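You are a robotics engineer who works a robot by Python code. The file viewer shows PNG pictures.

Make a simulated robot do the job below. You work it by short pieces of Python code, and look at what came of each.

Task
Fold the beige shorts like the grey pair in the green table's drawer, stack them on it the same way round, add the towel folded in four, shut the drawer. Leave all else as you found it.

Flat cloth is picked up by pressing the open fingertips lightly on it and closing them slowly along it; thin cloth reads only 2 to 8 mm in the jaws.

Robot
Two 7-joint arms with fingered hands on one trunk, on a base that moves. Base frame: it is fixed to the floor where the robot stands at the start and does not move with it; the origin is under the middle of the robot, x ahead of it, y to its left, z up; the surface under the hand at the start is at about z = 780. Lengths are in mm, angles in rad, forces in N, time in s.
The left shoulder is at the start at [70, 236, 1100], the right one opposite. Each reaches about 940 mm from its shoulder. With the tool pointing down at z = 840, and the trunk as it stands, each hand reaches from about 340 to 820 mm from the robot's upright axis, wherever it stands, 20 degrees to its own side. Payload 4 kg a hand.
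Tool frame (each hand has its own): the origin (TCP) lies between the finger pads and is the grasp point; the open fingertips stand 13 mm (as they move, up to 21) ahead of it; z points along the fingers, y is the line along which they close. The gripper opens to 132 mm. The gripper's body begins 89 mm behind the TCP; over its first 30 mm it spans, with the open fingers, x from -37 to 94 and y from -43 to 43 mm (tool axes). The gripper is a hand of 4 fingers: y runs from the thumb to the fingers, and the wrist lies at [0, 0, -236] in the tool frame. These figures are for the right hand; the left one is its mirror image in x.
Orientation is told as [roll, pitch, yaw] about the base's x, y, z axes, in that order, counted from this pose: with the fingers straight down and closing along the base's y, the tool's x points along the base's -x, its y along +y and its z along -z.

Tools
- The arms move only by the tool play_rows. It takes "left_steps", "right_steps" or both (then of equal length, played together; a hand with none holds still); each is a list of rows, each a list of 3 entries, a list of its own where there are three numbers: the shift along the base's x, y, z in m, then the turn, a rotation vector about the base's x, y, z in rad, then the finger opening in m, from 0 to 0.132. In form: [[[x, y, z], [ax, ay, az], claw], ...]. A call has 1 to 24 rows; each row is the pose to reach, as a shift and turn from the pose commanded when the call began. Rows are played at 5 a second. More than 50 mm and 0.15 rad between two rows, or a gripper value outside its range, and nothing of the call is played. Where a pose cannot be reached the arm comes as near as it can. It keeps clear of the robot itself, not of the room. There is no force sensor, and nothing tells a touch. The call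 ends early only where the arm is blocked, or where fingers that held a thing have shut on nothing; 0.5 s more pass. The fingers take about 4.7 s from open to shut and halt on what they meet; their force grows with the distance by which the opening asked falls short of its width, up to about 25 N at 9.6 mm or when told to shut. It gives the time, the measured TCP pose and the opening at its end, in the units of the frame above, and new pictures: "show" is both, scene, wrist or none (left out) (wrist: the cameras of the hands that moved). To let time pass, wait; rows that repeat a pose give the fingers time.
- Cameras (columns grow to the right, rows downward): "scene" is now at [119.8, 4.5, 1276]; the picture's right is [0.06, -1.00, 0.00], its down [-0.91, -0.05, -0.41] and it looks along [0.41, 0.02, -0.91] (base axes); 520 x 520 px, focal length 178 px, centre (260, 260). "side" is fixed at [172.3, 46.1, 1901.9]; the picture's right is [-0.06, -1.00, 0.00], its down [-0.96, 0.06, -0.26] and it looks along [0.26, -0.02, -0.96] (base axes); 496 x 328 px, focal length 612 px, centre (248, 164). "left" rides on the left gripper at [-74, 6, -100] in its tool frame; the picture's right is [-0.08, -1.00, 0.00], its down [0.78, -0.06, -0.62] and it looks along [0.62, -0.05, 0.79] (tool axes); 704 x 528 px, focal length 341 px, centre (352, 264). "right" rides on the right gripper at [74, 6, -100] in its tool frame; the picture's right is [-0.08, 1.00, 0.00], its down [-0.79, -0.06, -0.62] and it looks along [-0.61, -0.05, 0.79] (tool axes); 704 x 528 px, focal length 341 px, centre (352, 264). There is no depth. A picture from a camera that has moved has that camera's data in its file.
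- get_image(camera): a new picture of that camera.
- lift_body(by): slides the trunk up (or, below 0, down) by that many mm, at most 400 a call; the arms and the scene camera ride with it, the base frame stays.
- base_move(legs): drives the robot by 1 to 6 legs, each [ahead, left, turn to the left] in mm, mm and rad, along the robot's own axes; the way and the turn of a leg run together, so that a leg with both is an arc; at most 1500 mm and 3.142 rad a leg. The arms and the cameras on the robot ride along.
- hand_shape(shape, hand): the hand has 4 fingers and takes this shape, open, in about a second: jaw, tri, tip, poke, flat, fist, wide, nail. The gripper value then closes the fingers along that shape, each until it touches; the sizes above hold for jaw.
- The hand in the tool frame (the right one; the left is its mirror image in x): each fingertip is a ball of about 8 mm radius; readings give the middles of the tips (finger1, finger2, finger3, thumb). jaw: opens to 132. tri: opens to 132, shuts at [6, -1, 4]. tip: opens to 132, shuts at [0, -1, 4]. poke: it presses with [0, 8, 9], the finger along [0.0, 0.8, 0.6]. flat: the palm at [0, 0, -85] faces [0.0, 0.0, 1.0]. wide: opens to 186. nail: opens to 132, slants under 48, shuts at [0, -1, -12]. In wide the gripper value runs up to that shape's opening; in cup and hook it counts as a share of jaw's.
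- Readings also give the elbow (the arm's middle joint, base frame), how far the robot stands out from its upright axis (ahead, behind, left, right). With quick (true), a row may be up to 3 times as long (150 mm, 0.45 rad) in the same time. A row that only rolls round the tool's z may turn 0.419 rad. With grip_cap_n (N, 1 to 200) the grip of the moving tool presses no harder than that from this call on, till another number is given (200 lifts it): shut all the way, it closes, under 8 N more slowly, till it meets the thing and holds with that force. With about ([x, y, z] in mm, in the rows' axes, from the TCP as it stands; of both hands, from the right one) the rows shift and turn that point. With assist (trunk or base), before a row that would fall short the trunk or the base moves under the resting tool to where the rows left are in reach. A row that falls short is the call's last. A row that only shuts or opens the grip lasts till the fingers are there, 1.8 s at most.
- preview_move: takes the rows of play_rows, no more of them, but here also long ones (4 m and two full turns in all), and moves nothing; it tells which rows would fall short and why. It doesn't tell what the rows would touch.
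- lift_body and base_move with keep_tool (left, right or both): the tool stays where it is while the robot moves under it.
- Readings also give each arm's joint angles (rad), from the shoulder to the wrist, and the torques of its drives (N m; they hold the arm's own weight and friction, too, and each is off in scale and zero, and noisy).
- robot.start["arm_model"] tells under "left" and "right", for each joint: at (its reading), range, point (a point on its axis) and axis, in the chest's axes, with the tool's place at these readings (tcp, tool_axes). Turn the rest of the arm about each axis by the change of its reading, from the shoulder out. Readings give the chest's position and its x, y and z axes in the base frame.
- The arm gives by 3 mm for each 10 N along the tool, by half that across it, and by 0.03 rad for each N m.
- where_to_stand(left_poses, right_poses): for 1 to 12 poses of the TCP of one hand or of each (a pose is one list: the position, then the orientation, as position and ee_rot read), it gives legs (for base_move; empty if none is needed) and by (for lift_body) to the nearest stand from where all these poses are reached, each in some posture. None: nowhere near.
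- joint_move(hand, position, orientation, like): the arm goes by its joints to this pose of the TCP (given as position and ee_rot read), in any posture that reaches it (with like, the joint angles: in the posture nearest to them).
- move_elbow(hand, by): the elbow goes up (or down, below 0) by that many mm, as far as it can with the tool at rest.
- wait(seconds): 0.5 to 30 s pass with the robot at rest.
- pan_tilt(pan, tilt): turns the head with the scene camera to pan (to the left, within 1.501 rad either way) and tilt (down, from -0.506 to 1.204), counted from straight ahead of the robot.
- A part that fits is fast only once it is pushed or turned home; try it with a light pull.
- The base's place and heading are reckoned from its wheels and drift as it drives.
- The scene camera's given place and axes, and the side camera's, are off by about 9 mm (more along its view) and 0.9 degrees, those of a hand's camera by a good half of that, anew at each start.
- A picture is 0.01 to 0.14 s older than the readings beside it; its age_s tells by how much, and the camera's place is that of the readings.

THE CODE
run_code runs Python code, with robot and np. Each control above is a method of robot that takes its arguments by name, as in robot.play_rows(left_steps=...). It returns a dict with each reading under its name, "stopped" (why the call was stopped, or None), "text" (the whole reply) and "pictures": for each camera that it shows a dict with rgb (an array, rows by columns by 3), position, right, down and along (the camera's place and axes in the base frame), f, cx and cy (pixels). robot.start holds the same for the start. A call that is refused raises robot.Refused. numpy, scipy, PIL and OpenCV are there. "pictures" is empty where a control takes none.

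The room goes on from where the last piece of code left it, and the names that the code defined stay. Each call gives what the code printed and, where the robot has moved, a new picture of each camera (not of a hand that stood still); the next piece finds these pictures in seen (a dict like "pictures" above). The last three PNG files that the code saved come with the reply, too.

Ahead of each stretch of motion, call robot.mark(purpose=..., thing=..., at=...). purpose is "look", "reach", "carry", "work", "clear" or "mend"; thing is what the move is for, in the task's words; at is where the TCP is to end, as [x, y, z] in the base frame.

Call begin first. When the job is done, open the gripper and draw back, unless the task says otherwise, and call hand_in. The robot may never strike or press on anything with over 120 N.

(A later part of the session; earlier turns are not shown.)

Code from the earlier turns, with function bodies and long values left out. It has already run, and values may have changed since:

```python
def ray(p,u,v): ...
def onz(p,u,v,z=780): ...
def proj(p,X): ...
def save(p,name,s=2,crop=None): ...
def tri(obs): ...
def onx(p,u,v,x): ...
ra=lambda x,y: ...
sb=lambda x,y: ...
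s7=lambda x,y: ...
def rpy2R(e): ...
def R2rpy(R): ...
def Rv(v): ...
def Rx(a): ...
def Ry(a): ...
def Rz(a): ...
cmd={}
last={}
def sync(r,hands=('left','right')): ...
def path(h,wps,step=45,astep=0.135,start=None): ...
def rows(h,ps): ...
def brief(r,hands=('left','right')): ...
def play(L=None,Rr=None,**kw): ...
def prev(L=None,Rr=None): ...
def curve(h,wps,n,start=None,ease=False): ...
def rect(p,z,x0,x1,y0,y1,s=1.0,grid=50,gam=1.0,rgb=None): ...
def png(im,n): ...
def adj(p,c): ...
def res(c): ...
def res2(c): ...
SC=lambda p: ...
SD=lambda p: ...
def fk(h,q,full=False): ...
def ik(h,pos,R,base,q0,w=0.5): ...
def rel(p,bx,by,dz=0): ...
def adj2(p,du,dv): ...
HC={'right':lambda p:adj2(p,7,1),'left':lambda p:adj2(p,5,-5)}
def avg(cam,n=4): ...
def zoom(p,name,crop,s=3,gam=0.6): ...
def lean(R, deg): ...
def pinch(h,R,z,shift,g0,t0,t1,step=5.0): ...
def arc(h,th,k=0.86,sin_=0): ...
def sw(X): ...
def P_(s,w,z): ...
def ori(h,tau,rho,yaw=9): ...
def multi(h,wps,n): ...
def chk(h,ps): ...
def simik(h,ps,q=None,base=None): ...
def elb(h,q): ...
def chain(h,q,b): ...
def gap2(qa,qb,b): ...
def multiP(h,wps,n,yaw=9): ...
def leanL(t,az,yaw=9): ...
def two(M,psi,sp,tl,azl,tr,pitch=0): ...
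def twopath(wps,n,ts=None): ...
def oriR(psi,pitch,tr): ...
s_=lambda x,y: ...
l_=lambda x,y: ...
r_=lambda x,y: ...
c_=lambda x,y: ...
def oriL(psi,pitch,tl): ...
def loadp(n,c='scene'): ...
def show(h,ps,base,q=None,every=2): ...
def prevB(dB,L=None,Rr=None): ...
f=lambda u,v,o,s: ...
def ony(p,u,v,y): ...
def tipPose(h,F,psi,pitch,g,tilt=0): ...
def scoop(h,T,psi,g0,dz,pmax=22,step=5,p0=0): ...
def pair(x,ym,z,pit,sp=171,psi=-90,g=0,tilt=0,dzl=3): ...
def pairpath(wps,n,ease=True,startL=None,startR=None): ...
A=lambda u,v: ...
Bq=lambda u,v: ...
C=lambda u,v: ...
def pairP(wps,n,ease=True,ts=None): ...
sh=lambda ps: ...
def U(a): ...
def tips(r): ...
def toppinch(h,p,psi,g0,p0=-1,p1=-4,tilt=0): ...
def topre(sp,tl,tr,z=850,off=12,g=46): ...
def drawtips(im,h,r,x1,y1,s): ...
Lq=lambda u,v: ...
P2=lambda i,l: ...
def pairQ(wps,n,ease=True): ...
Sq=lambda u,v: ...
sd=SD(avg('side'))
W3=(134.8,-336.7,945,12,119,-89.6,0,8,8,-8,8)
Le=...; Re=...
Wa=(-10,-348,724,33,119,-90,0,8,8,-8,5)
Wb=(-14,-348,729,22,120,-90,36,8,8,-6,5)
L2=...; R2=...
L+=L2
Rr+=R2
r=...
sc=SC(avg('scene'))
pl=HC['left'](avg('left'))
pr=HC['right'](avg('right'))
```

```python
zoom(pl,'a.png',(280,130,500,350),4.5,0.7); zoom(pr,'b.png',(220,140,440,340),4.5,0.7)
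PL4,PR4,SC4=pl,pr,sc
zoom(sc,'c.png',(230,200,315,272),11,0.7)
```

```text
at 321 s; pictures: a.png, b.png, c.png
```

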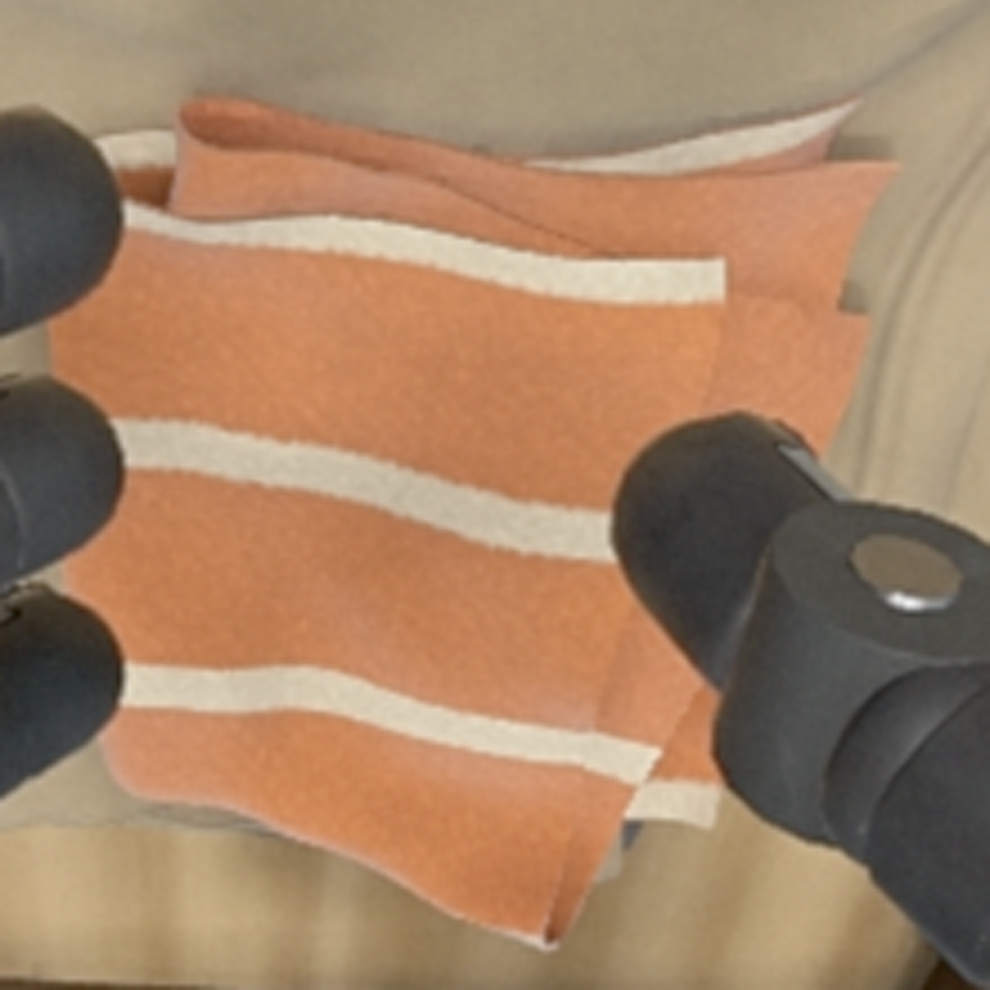

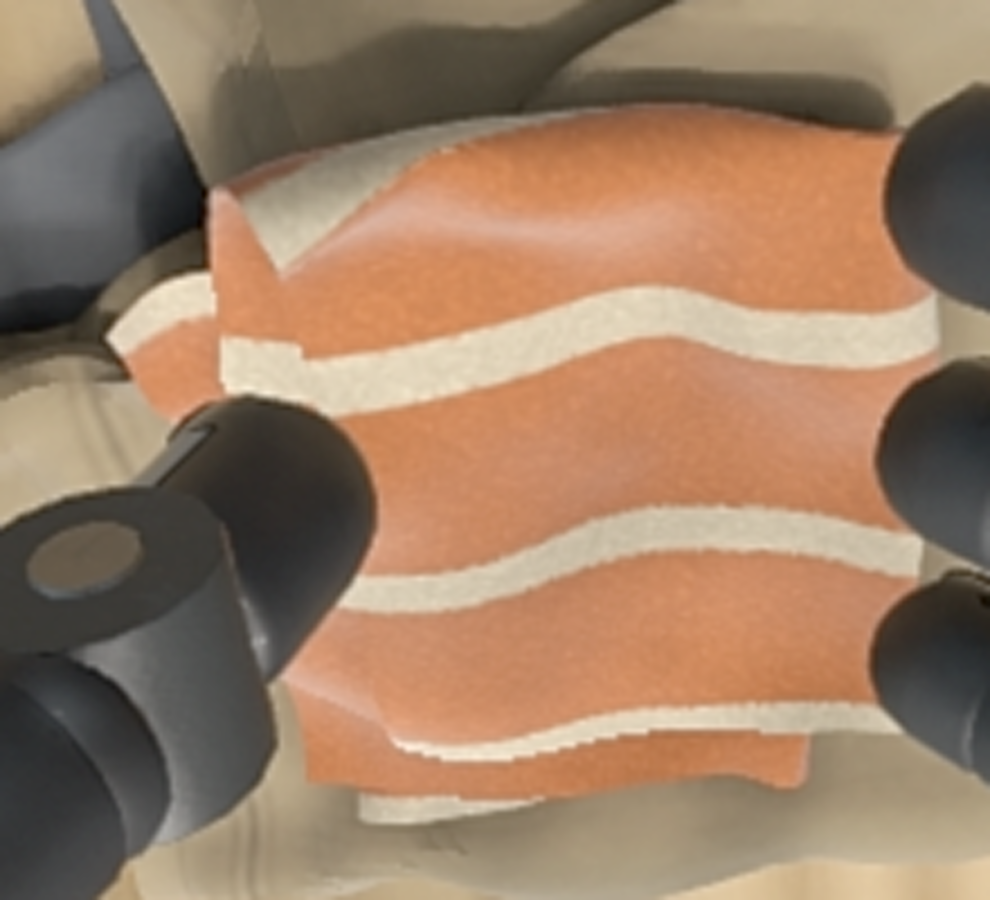

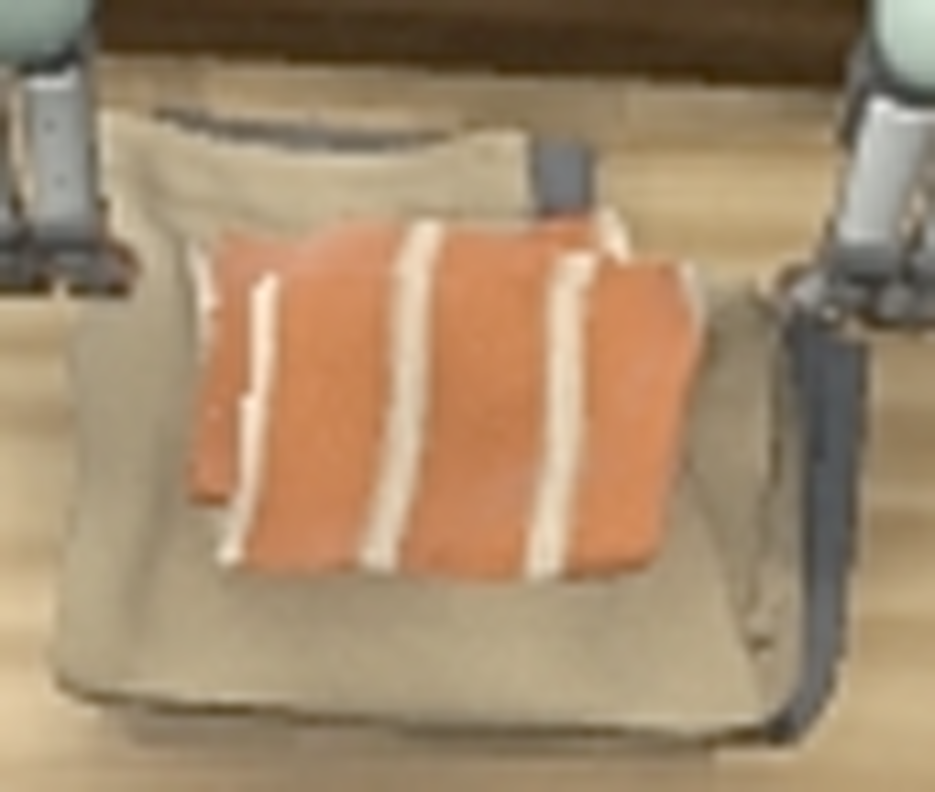

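```python
La=lambda u,v:(pl,*f(u,v,(280,130),4.5)); Ra_=lambda u,v:(pr,*f(u,v,(220,140),4.5))
for nm,a,b in [('L1 corner',(862,98),(360,822)),('L2 corner',(897,162),(308,780)),('L4 corner',(724,260),(392,742)),('inner loop',(180,105),(805,783)),('stripe2 L3 end',(650,765),(222,362)),('stripe2 L4 end',(587,750),(303,380)),('top crease corner',(552,950),(282,272)),('bottom crease corner',(718,790),(108,340)),('stripe2 crest',(320,688),(660,312)),('stripe1 crest',(330,462),(660,530))]:
    X,e_=tri([La(*a),Ra_(*b)]); print(nm,X.round(1),e_)
print('L3 corner',onz(*La(868,316),716).round(1))
```

```text
L1 corner [ 104.4 -246.2  706.6] [array([-0.4, -0.1]), array([-0.3,  0.1])]
L2 corner [ 115.5 -259.   702.5] [array([-0.4, -0.1]), array([-0.3,  0.1])]
L4 corner [  89.7 -277.6  707.5] [array([0.5, 0.1]), array([ 0.4, -0.1])]
inner loop [  -7.2 -255.3  709.1] [array([-0.5,  0. ]), array([-0.4, -0. ])]
stripe2 L3 end [  98.5 -398.1  721.2] [array([-1.4, -0.4]), array([-1.8,  0.5])]
stripe2 L4 end [  84.1 -393.7  721.9] [array([-0.7, -0.2]), array([-0.8,  0.2])]
top crease corner [  77.6 -431.7  748.1] [array([-3.2, -0.9]), array([-4.9,  1.3])]
bottom crease corner [ 116.2 -404.9  721.8] [array([-0.7, -0.3]), array([-1. ,  0.3])]
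stripe2 crest [  22.1 -393.6  708.2] [array([-2.9, -0.2]), array([-3.6,  0.4])]
stripe1 crest [  22.9 -333.9  701.2] [array([-0.2,  0. ]), array([-0.2,  0. ])]
L3 corner [ 114.5 -281.6  716. ]
at 321 s; pictures: none, as the robot has not moved
```

```python
robot.mark(purpose='mend',thing='towel',at=[72,-286,712])
Rl=oriL(-90,6,0); T0=np.array([102,-310,711.]); P0=T0-Rl@[0,-31,4]; print(P0,P0+Rl@[0,29,5])
L=curve('left',[(P0+[-10,18,60],oriL(-90,5,2),42),(P0,Rl,42)],8,ease=True)
r=prev(L+path('left',[(P0+[0,24,0],None,None)],start=L[-1]),None)
if 'every row' in r['text']: r=play(L,None)
pl=HC['left'](avg('left')); pr=HC['right'](avg('right'))
zoom(pr,'b.png',(220,140,460,360),4.2,0.7)
```

```text
[  70.8 -310.   711.7] [  42.4 -310.   703.7]
every row is in reach
left fingertips at the last pose, as now bent (base frame): [[43.0, -264.0, 704.0], [43.0, -287.0, 704.0], [43.0, -310.0, 704.0], [101.0, -287.0, 711.0]]
t 323.2 stopped None base [-478.2, -344.8, 0.005] chest z 1142.6
  left [70.7, -311.1, 712.0] [-0.107, -0.005, 1.569] gap 41.1 q [1.669, 0.147, -2.107, 1.525, -1.038, 0.01, -0.194] elbow [-60.9, -82.0, 1161.0] tq [22.19, -0.33, 6.8, -0.46, 0.12, -0.26, -0.13]
at 323 s; pictures: scene, left, side, b.png
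```

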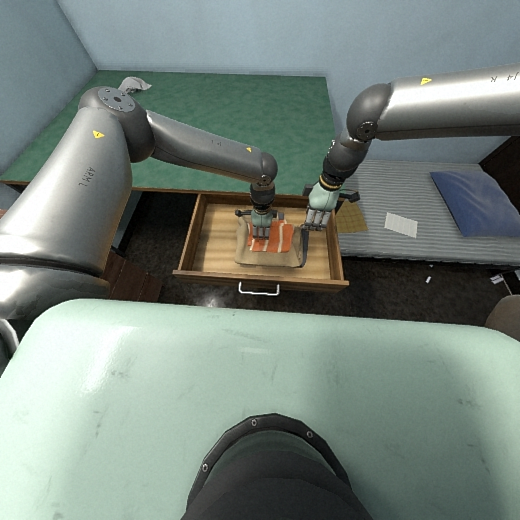

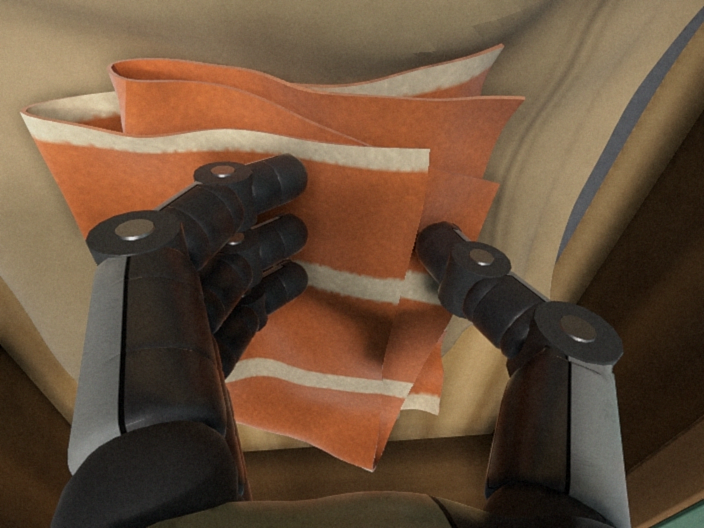

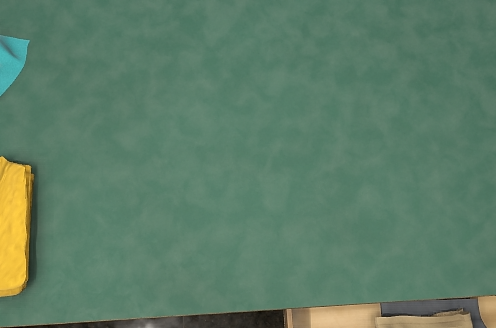

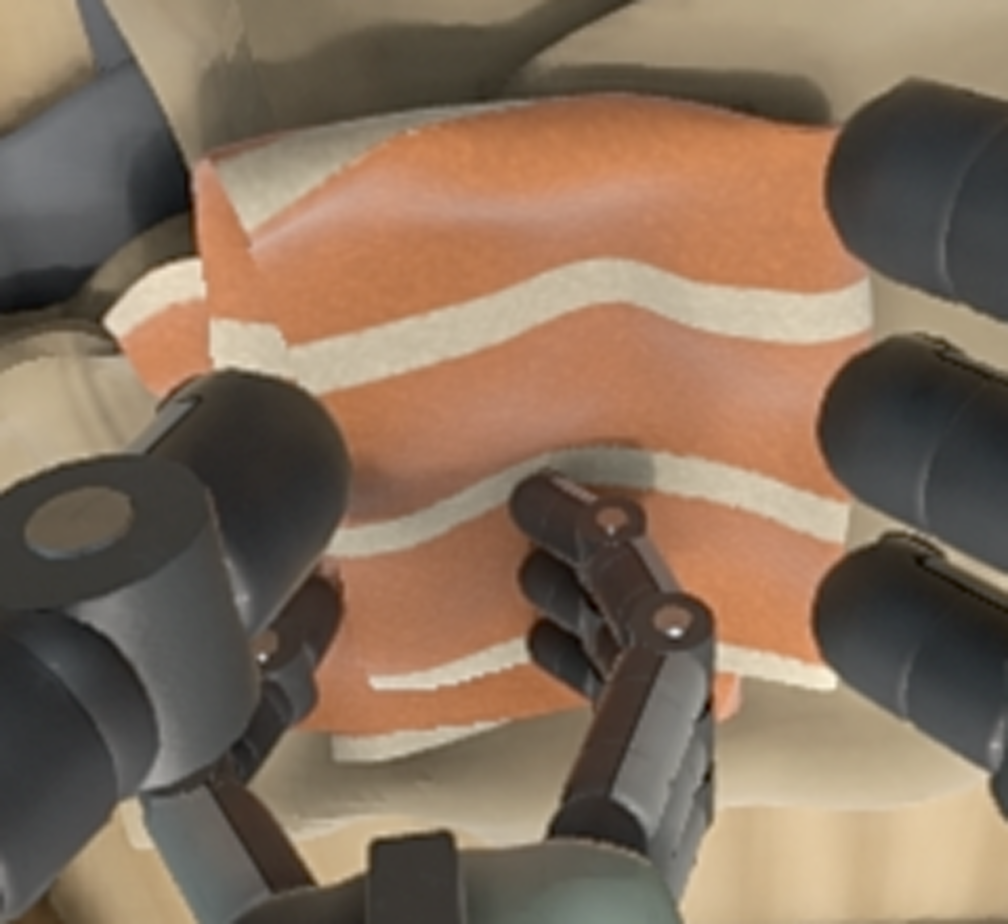

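```python
import inspect
print(cmd)
s=SC(avg('scene')); d=SD(avg('side')); l=HC['left'](avg('left')); r_=HC['right'](avg('right'))
zoom(l,'l.png',(0,0,704,528),1.5,0.8)
zoom(r_,'r.png',(0,0,704,528),1.5,0.8)
zoom(s,'s.png',(160,160,360,360),4,0.8)
```

```text
{'left': [array([  70.8, -310. ,  711.7]), array([[ 0. , -1. ,  0.1],
       [-1. ,  0. ,  0. ],
       [-0. , -0.1, -1. ]]), 42.0], 'right': [array([  20., -470.,  850.]), array([[ 0. , -1. , -0. ],
       [-1. , -0. ,  0.1],
       [-0.1,  0. , -1. ]]), np.float64(42.0)]}
at 323 s; pictures: l.png, r.png, s.png
```

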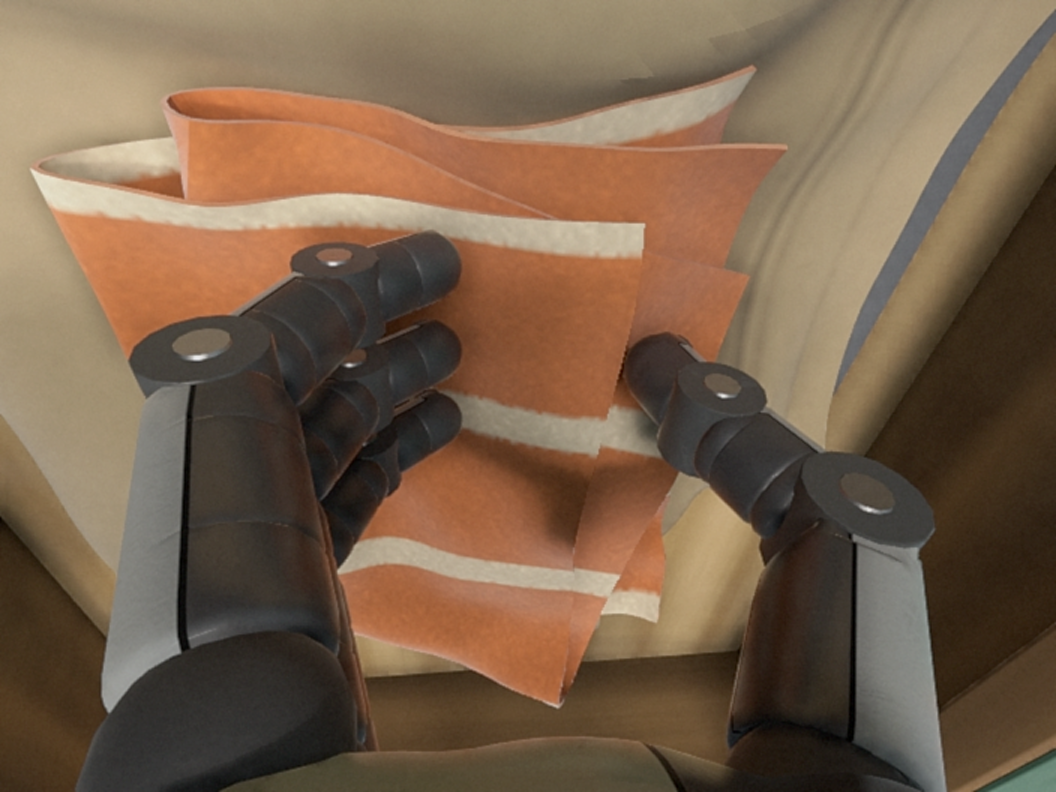

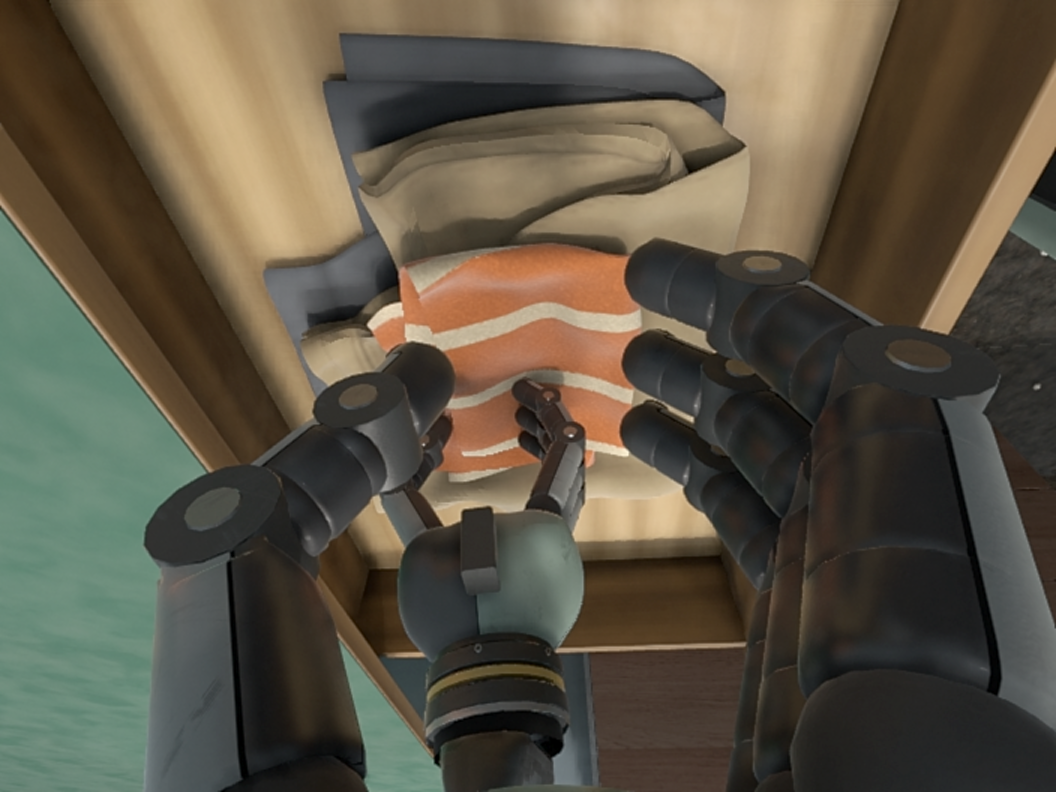

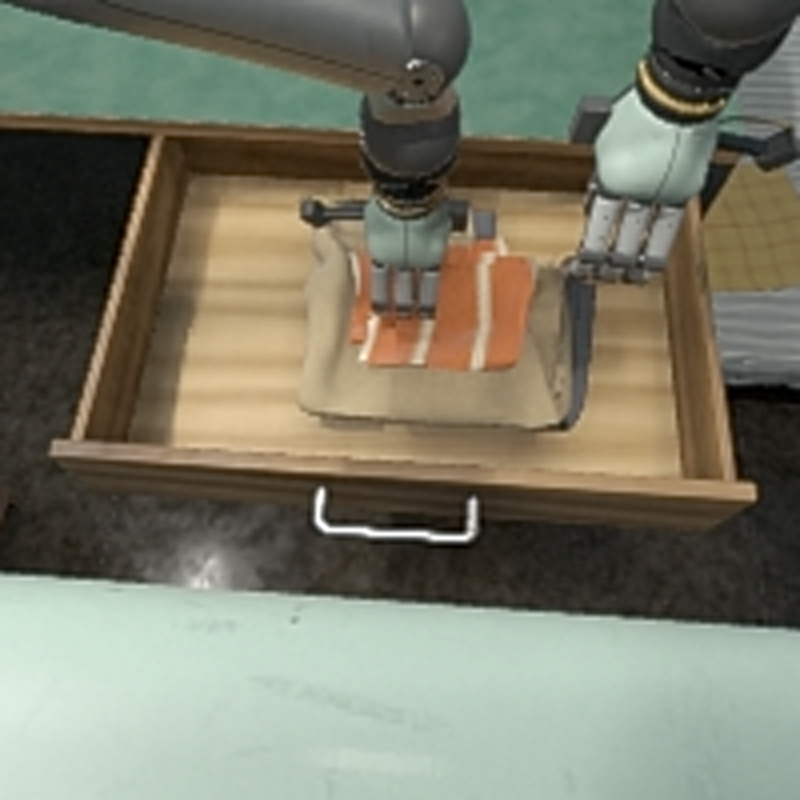

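```python
P0=cmd['left'][0].copy(); Rl=cmd['left'][1]
robot.mark(purpose='work',thing='towel',at=(P0+[2,21,-1]).tolist())
L=path('left',[(P0+[0,2,-1.0],Rl,42),(P0+[2,21,-1.5],Rl,42,5)])
r=play(L,None,show='none')
s=SC(avg('scene')); l=HC['left'](avg('left')); r_=HC['right'](avg('right'))
zoom(l,'l.png',(0,0,704,528),1.5,0.8)
zoom(r_,'r.png',(200,120,500,360),3.5,0.8)
zoom(s,'s.png',(220,190,330,290),8,0.8)
```

```text
t 324.9 stopped None base [-478.2, -344.8, 0.005] chest z 1142.6
  left [72.4, -290.0, 711.0] [-0.108, -0.004, 1.571] gap 41.4 q [1.674, 0.199, -2.117, 1.555, -1.026, -0.002, -0.218] elbow [-63.0, -63.9, 1161.8] tq [22.13, -0.52, 6.68, -0.61, -0.12, -0.28, -0.16]
at 325 s; pictures: scene, left, side, l.png, r.png, s.png
```

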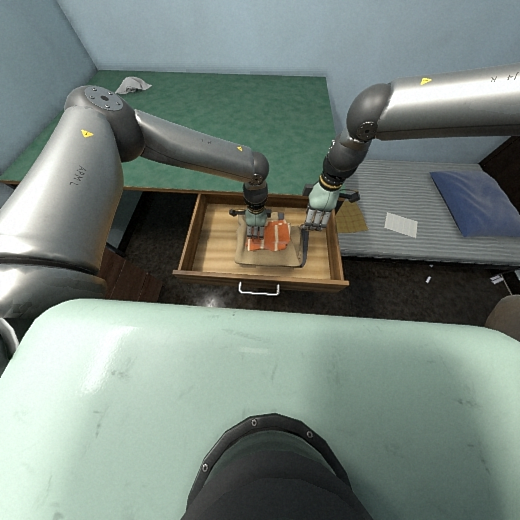

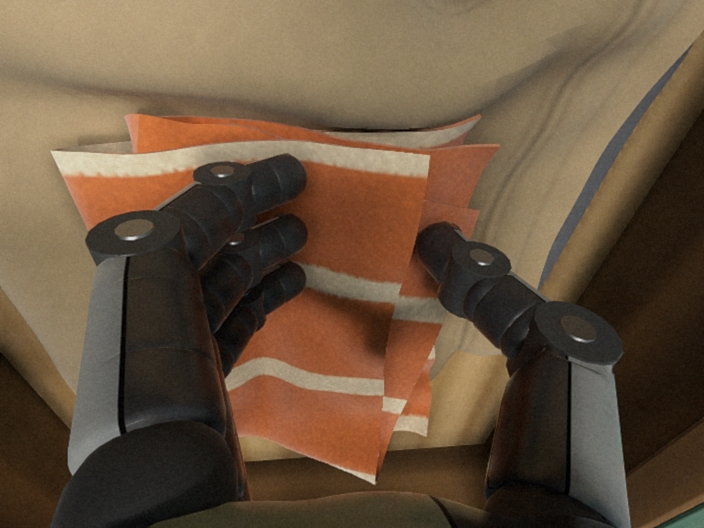

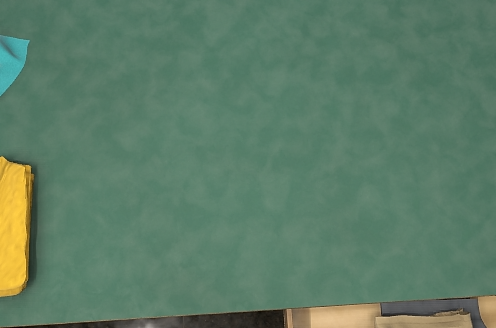

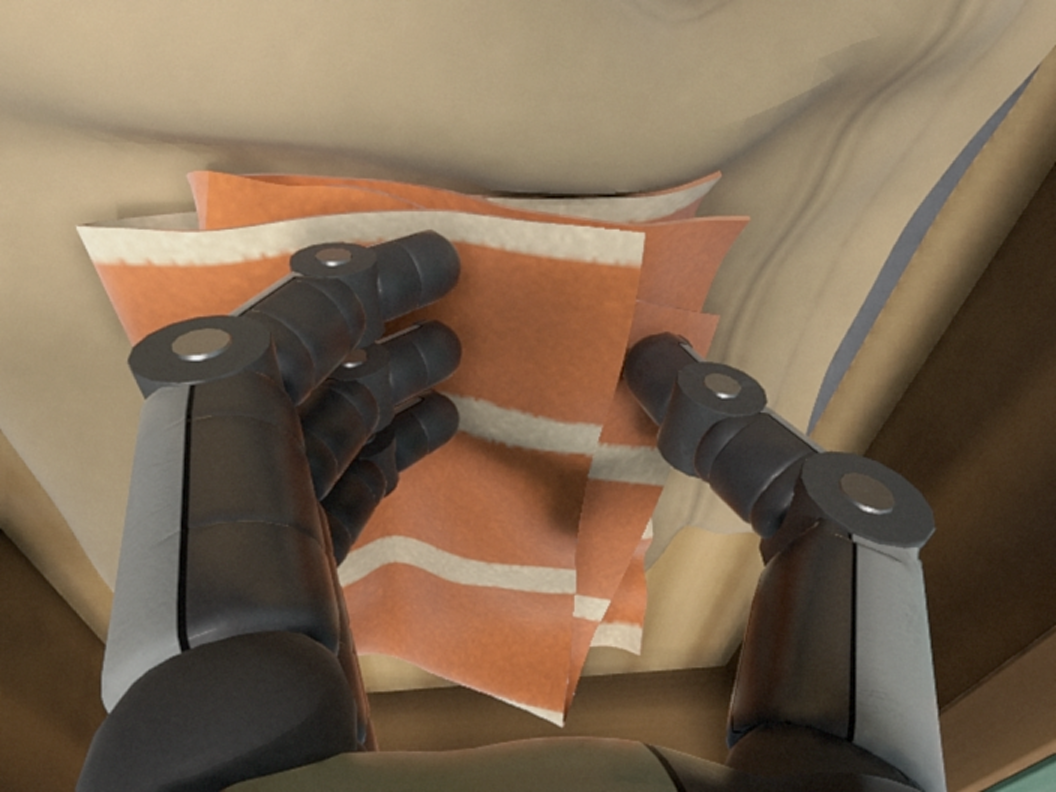

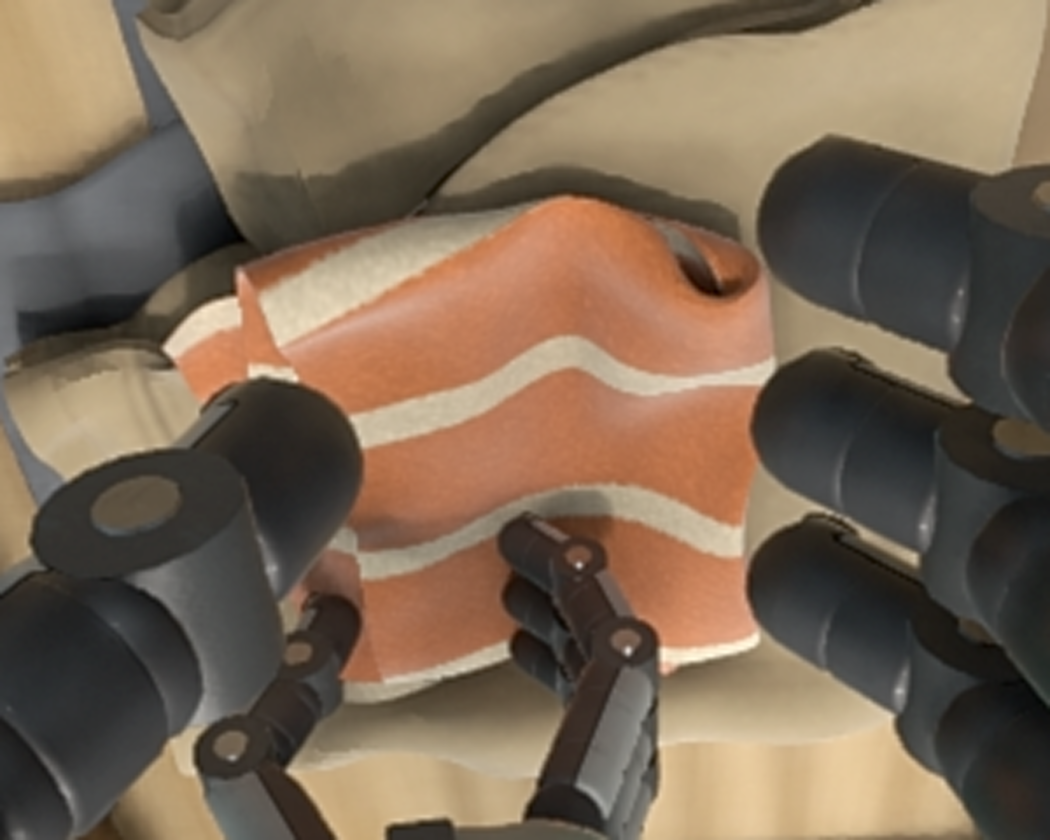

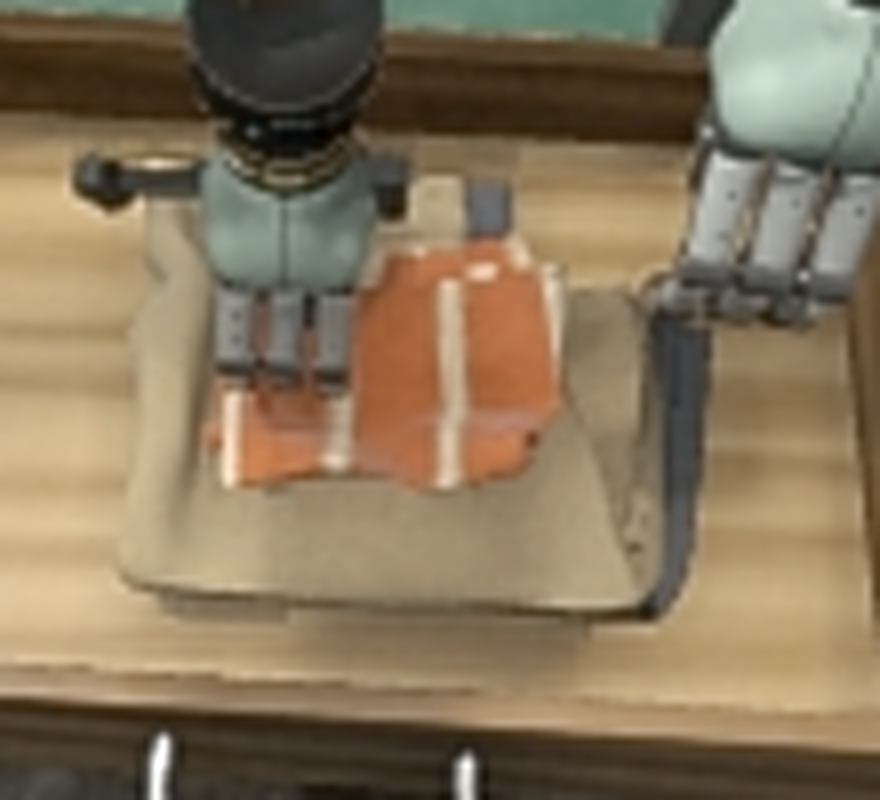

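```python
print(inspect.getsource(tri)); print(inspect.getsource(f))
def R_(u,v): return f(u,v,(200,120),3.5)
def L_(u,v): return (u/1.5,v/1.5)
def T(a,b):
    try: return tri(l,*L_(*a),r_,*R_(*b))
    except Exception as e: return tri([(l,L_(*a)),(r_,R_(*b))])
for nm,a,b in [('crease corner',(563,725),(238,270)),('ridge stripe3',(402,545),(565,348)),('layer4 corner',(644,233),(386,698)),('crease1 corner',(78,226),(760,648)),('stripe2 far edge',(597,440),(360,565)),('bottom crease corner',(641,655),(165,348))]:
    print(nm,T(a,b))
tips(last)
```

```text
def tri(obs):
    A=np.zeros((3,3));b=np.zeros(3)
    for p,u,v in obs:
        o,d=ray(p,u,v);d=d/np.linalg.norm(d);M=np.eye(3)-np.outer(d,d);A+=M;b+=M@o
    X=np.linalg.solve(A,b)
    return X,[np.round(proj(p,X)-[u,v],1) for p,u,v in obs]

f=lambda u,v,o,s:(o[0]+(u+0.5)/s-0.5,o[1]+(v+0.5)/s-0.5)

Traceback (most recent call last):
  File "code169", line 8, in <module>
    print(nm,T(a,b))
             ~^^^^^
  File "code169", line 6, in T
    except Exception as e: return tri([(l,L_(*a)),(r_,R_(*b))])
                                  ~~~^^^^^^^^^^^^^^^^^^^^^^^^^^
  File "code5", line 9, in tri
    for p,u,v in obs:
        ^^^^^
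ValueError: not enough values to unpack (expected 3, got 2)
at 325 s; pictures: none, as the robot has not moved
```

```python
def T(a,b): return tri([(l,*L_(*a)),(r_,*R_(*b))])
for nm,a,b in [('crease corner',(563,725),(238,270)),('ridge stripe3',(402,545),(565,348)),('layer4 corner',(644,233),(386,698)),('crease1 corner',(78,226),(760,648)),('stripe2 far edge',(597,440),(360,565)),('bottom crease corner',(641,655),(165,348))]:
    print(nm,T(a,b))
tips(last)
png_=np.hstack([rect(r_,720,-80,180,-480,-200,2.5,20,0.8),rect(l,710,-80,180,-480,-200,2.5,20,0.8)])
png(png_,'rc.png') if 'png' in globals() else None
```

```text
crease corner (array([  87.7, -430. ,  738.8]), [array([-2.7, -0.8]), array([-2.1,  0.6])])
ridge stripe3 (array([  27.9, -376.1,  696. ]), [array([-6.7,  0.1]), array([-3.9, -0.2])])
layer4 corner (array([  90.8, -254.7,  709.1]), [array([-1.5, -0.2]), array([-0.4,  0.1])])
crease1 corner (array([ -25.7, -260.6,  699.8]), [array([-14.9,  -1.4]), array([-2.7, -1.5])])
stripe2 far edge (array([  88.9, -314. ,  708.3]), [array([-3.8, -0.7]), array([-1.6,  0.5])])
bottom crease corner (array([ 114.3, -403.9,  726.8]), [array([-4.8, -1.7]), array([-3.2,  1.4])])
left [[44.0, -267.2, 702.6], [44.1, -290.2, 703.0], [42.8, -312.2, 702.7], [102.9, -290.1, 710.7]] [[-22.8, 29.1, 5.4], [0.2, 29.0, 4.9], [22.2, 30.3, 5.0], [0.1, -30.3, 3.6]]
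right [[-8.2, -492.9, 842.5], [-9.4, -471.4, 845.8], [-9.4, -447.6, 847.4], [49.5, -470.9, 846.8]] [[22.5, 27.7, 6.0], [0.8, 28.9, 4.7], [-23.0, 28.9, 5.2], [0.2, -30.0, 3.7]]
at 325 s; pictures: rc.png
```

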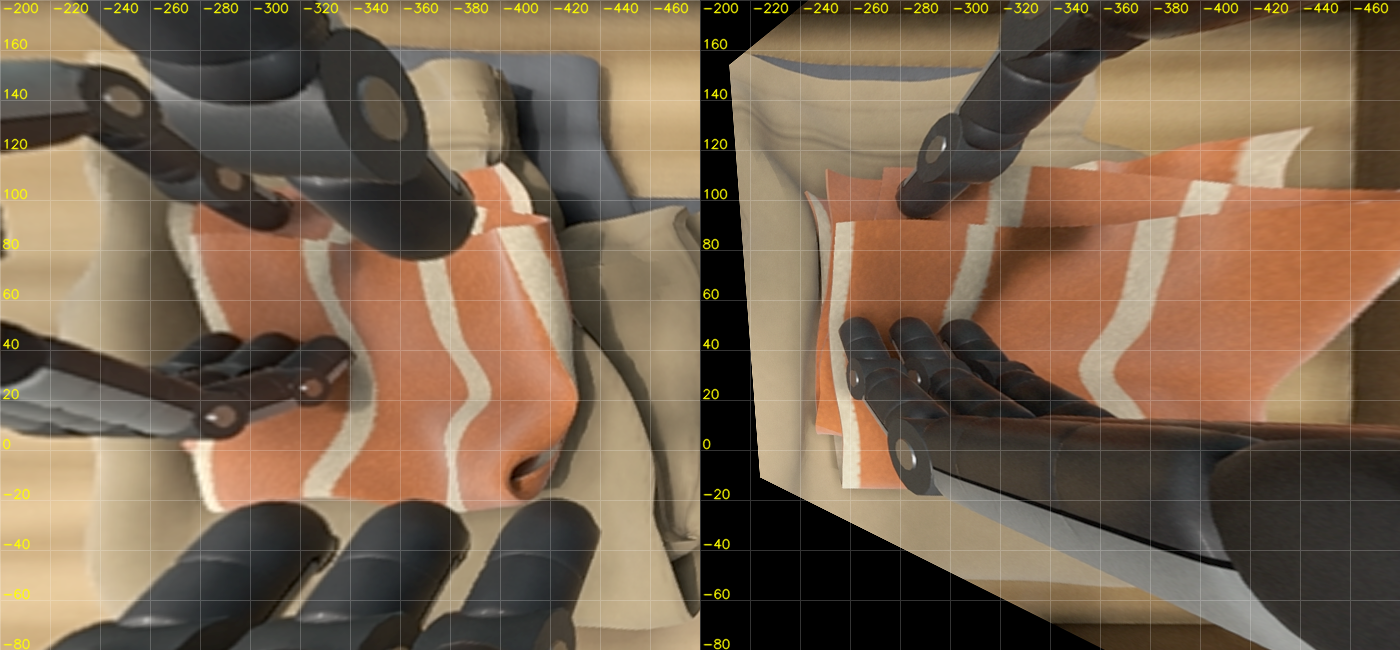

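```python
P0=cmd['left'][0].copy(); Rl=cmd['left'][1]
tipF=np.array([0,29.5,5.0])
F0=P0+Rl@tipF
R2=oriL(-90,13,0)
def poseF(F,R): return np.array(F)-R@tipF
Fe=F0+[18,1,2.0]
robot.mark(purpose='work',thing='towel',at=poseF(Fe,R2).tolist())
L=path('left',[(poseF(F0+[1,0,0.3],R2),R2,42,2),(poseF(Fe,R2),R2,42,4)])
r=play(L,None,show='none')
s=SC(avg('scene')); l=HC['left'](avg('left')); r_=HC['right'](avg('right'))
zoom(l,'l.png',(0,0,704,528),1.5,0.8)
zoom(r_,'r.png',(200,120,500,360),3.5,0.8)
zoom(s,'s.png',(220,190,330,290),8,0.8); tips(r)
```

```text
t 326.6 stopped None base [-478.2, -344.8, 0.005] chest z 1142.6
  left [89.3, -289.3, 716.1] [-0.225, -0.002, 1.57] gap 41.1 q [1.682, 0.215, -2.122, 1.606, -0.998, -0.133, -0.192] elbow [-63.9, -58.0, 1165.0] tq [22.29, -0.97, 7.05, -1.24, 0.09, -0.46, -0.13]
left [[62.2, -266.5, 704.4], [62.1, -289.5, 704.9], [61.7, -312.3, 705.2], [119.6, -289.4, 719.4]] [[-22.8, 29.1, 5.4], [0.2, 29.0, 4.9], [23.0, 29.3, 4.4], [0.1, -30.3, 3.6]]
right [[-8.2, -492.8, 842.5], [-9.4, -471.3, 845.8], [-9.4, -447.5, 847.4], [49.5, -470.8, 846.8]] [[22.5, 27.7, 6.0], [0.8, 28.9, 4.7], [-23.0, 28.9, 5.2], [0.2, -30.0, 3.7]]
at 327 s; pictures: scene, left, side, l.png, r.png, s.png
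```

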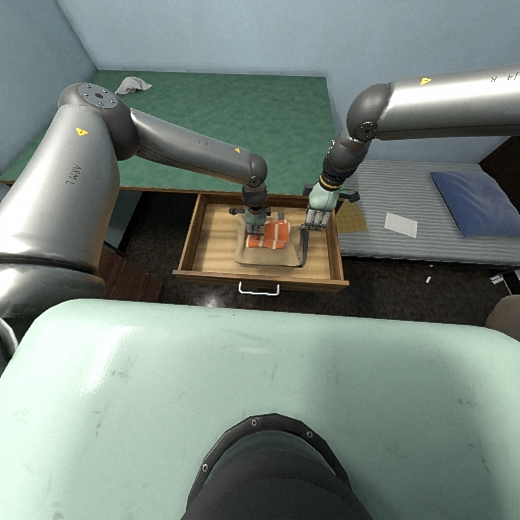

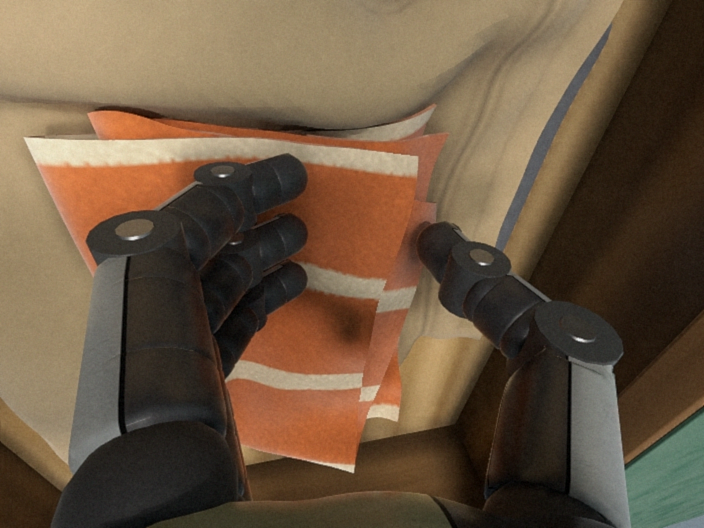

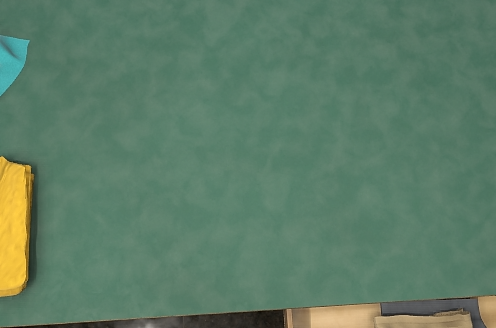

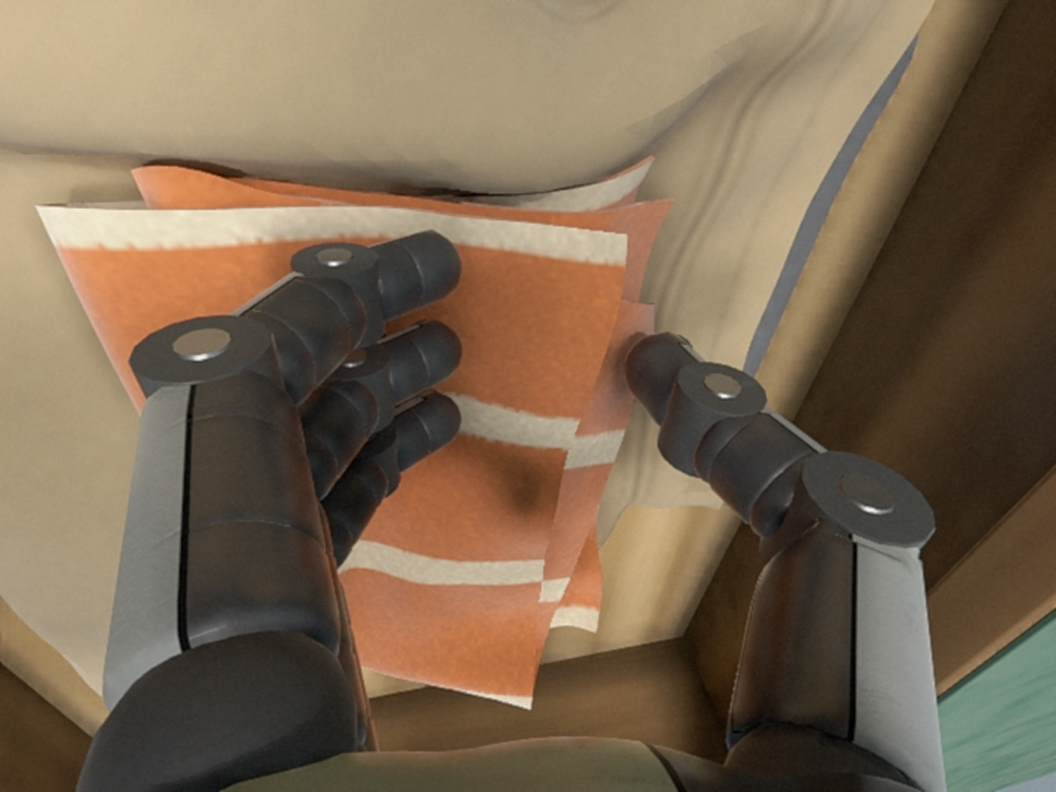

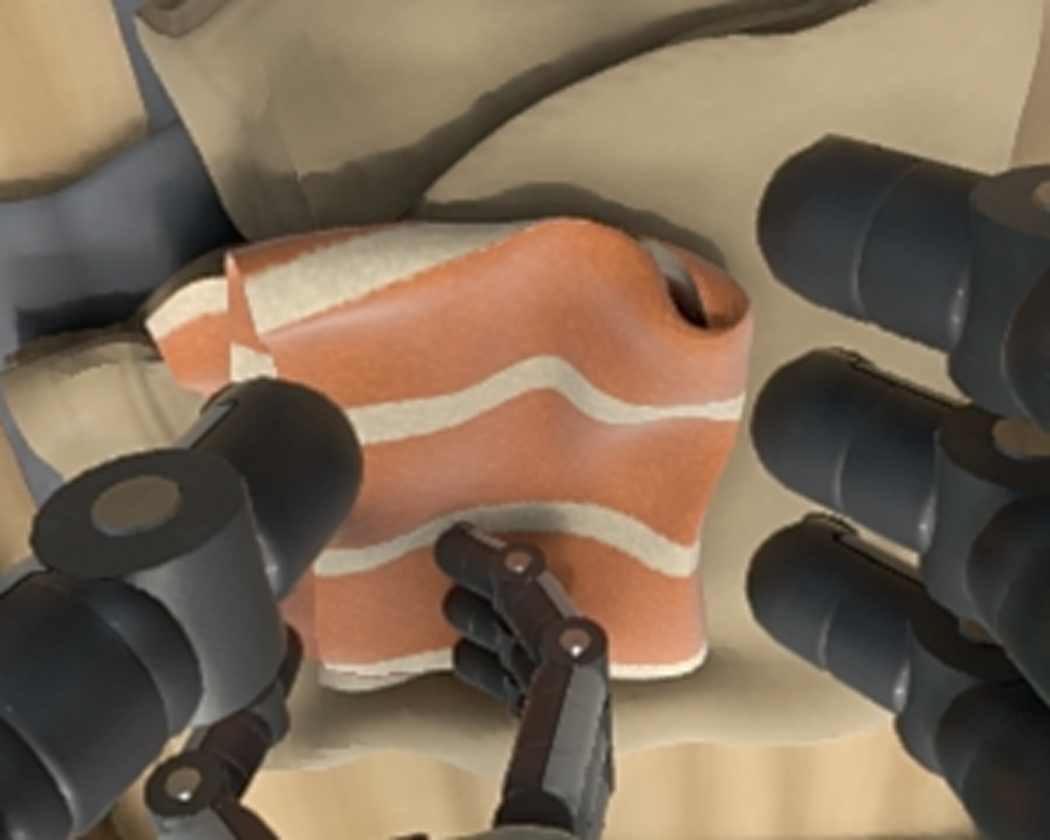

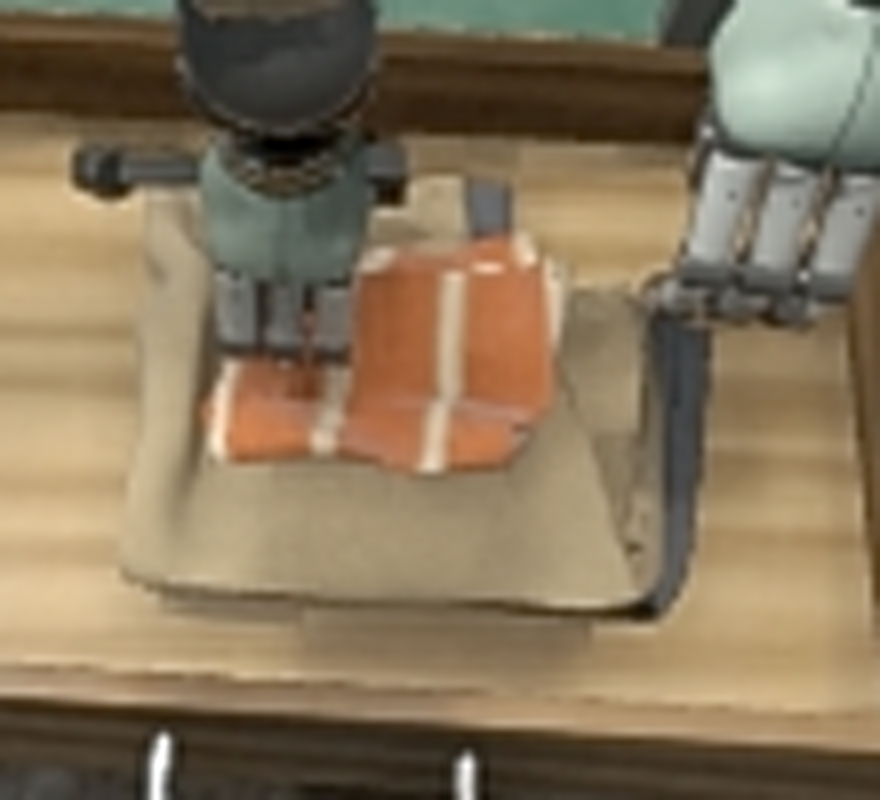

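```python
P0=cmd['left'][0].copy()
robot.mark(purpose='clear',thing='towel',at=[40,-250,810])
L=curve('left',[(P0+[-1,1,22],R2,42),(np.array([40,-250,810.]),oriL(-90,6,0),60)],6)
r=play(L,None,show='none')
s=SC(avg('scene')); l=HC['left'](avg('left')); r_=HC['right'](avg('right'))
zoom(l,'l.png',(200,160,550,440),3,0.8)
zoom(r_,'r.png',(200,120,500,360),3.5,0.8)
zoom(s,'s.png',(220,190,330,290),8,0.8); tips(r)
```

```text
t 328.4 stopped None base [-478.2, -344.8, 0.005] chest z 1141.7
  left [40.4, -251.0, 810.6] [-0.106, -0.002, 1.569] gap 58.5 q [1.876, 0.38, -2.033, 1.852, -1.15, 0.068, -0.133] elbow [-87.0, -3.7, 1229.0] tq [20.76, -0.73, 7.36, -1.23, -0.01, -0.15, -0.22]
left [[4.2, -227.3, 801.9], [4.5, -251.0, 801.4], [4.5, -273.9, 801.9], [79.7, -251.2, 810.7]] [[-23.6, 37.0, 4.9], [0.1, 36.7, 5.3], [23.0, 36.6, 4.8], [0.1, -39.1, 4.1]]
right [[-7.9, -492.7, 842.5], [-9.1, -471.2, 845.7], [-9.1, -447.4, 847.4], [49.8, -470.6, 846.6]] [[22.5, 27.7, 6.0], [0.8, 28.9, 4.7], [-23.0, 28.9, 5.2], [0.2, -30.0, 3.7]]
at 328 s; pictures: scene, left, side, l.png, r.png, s.png
```

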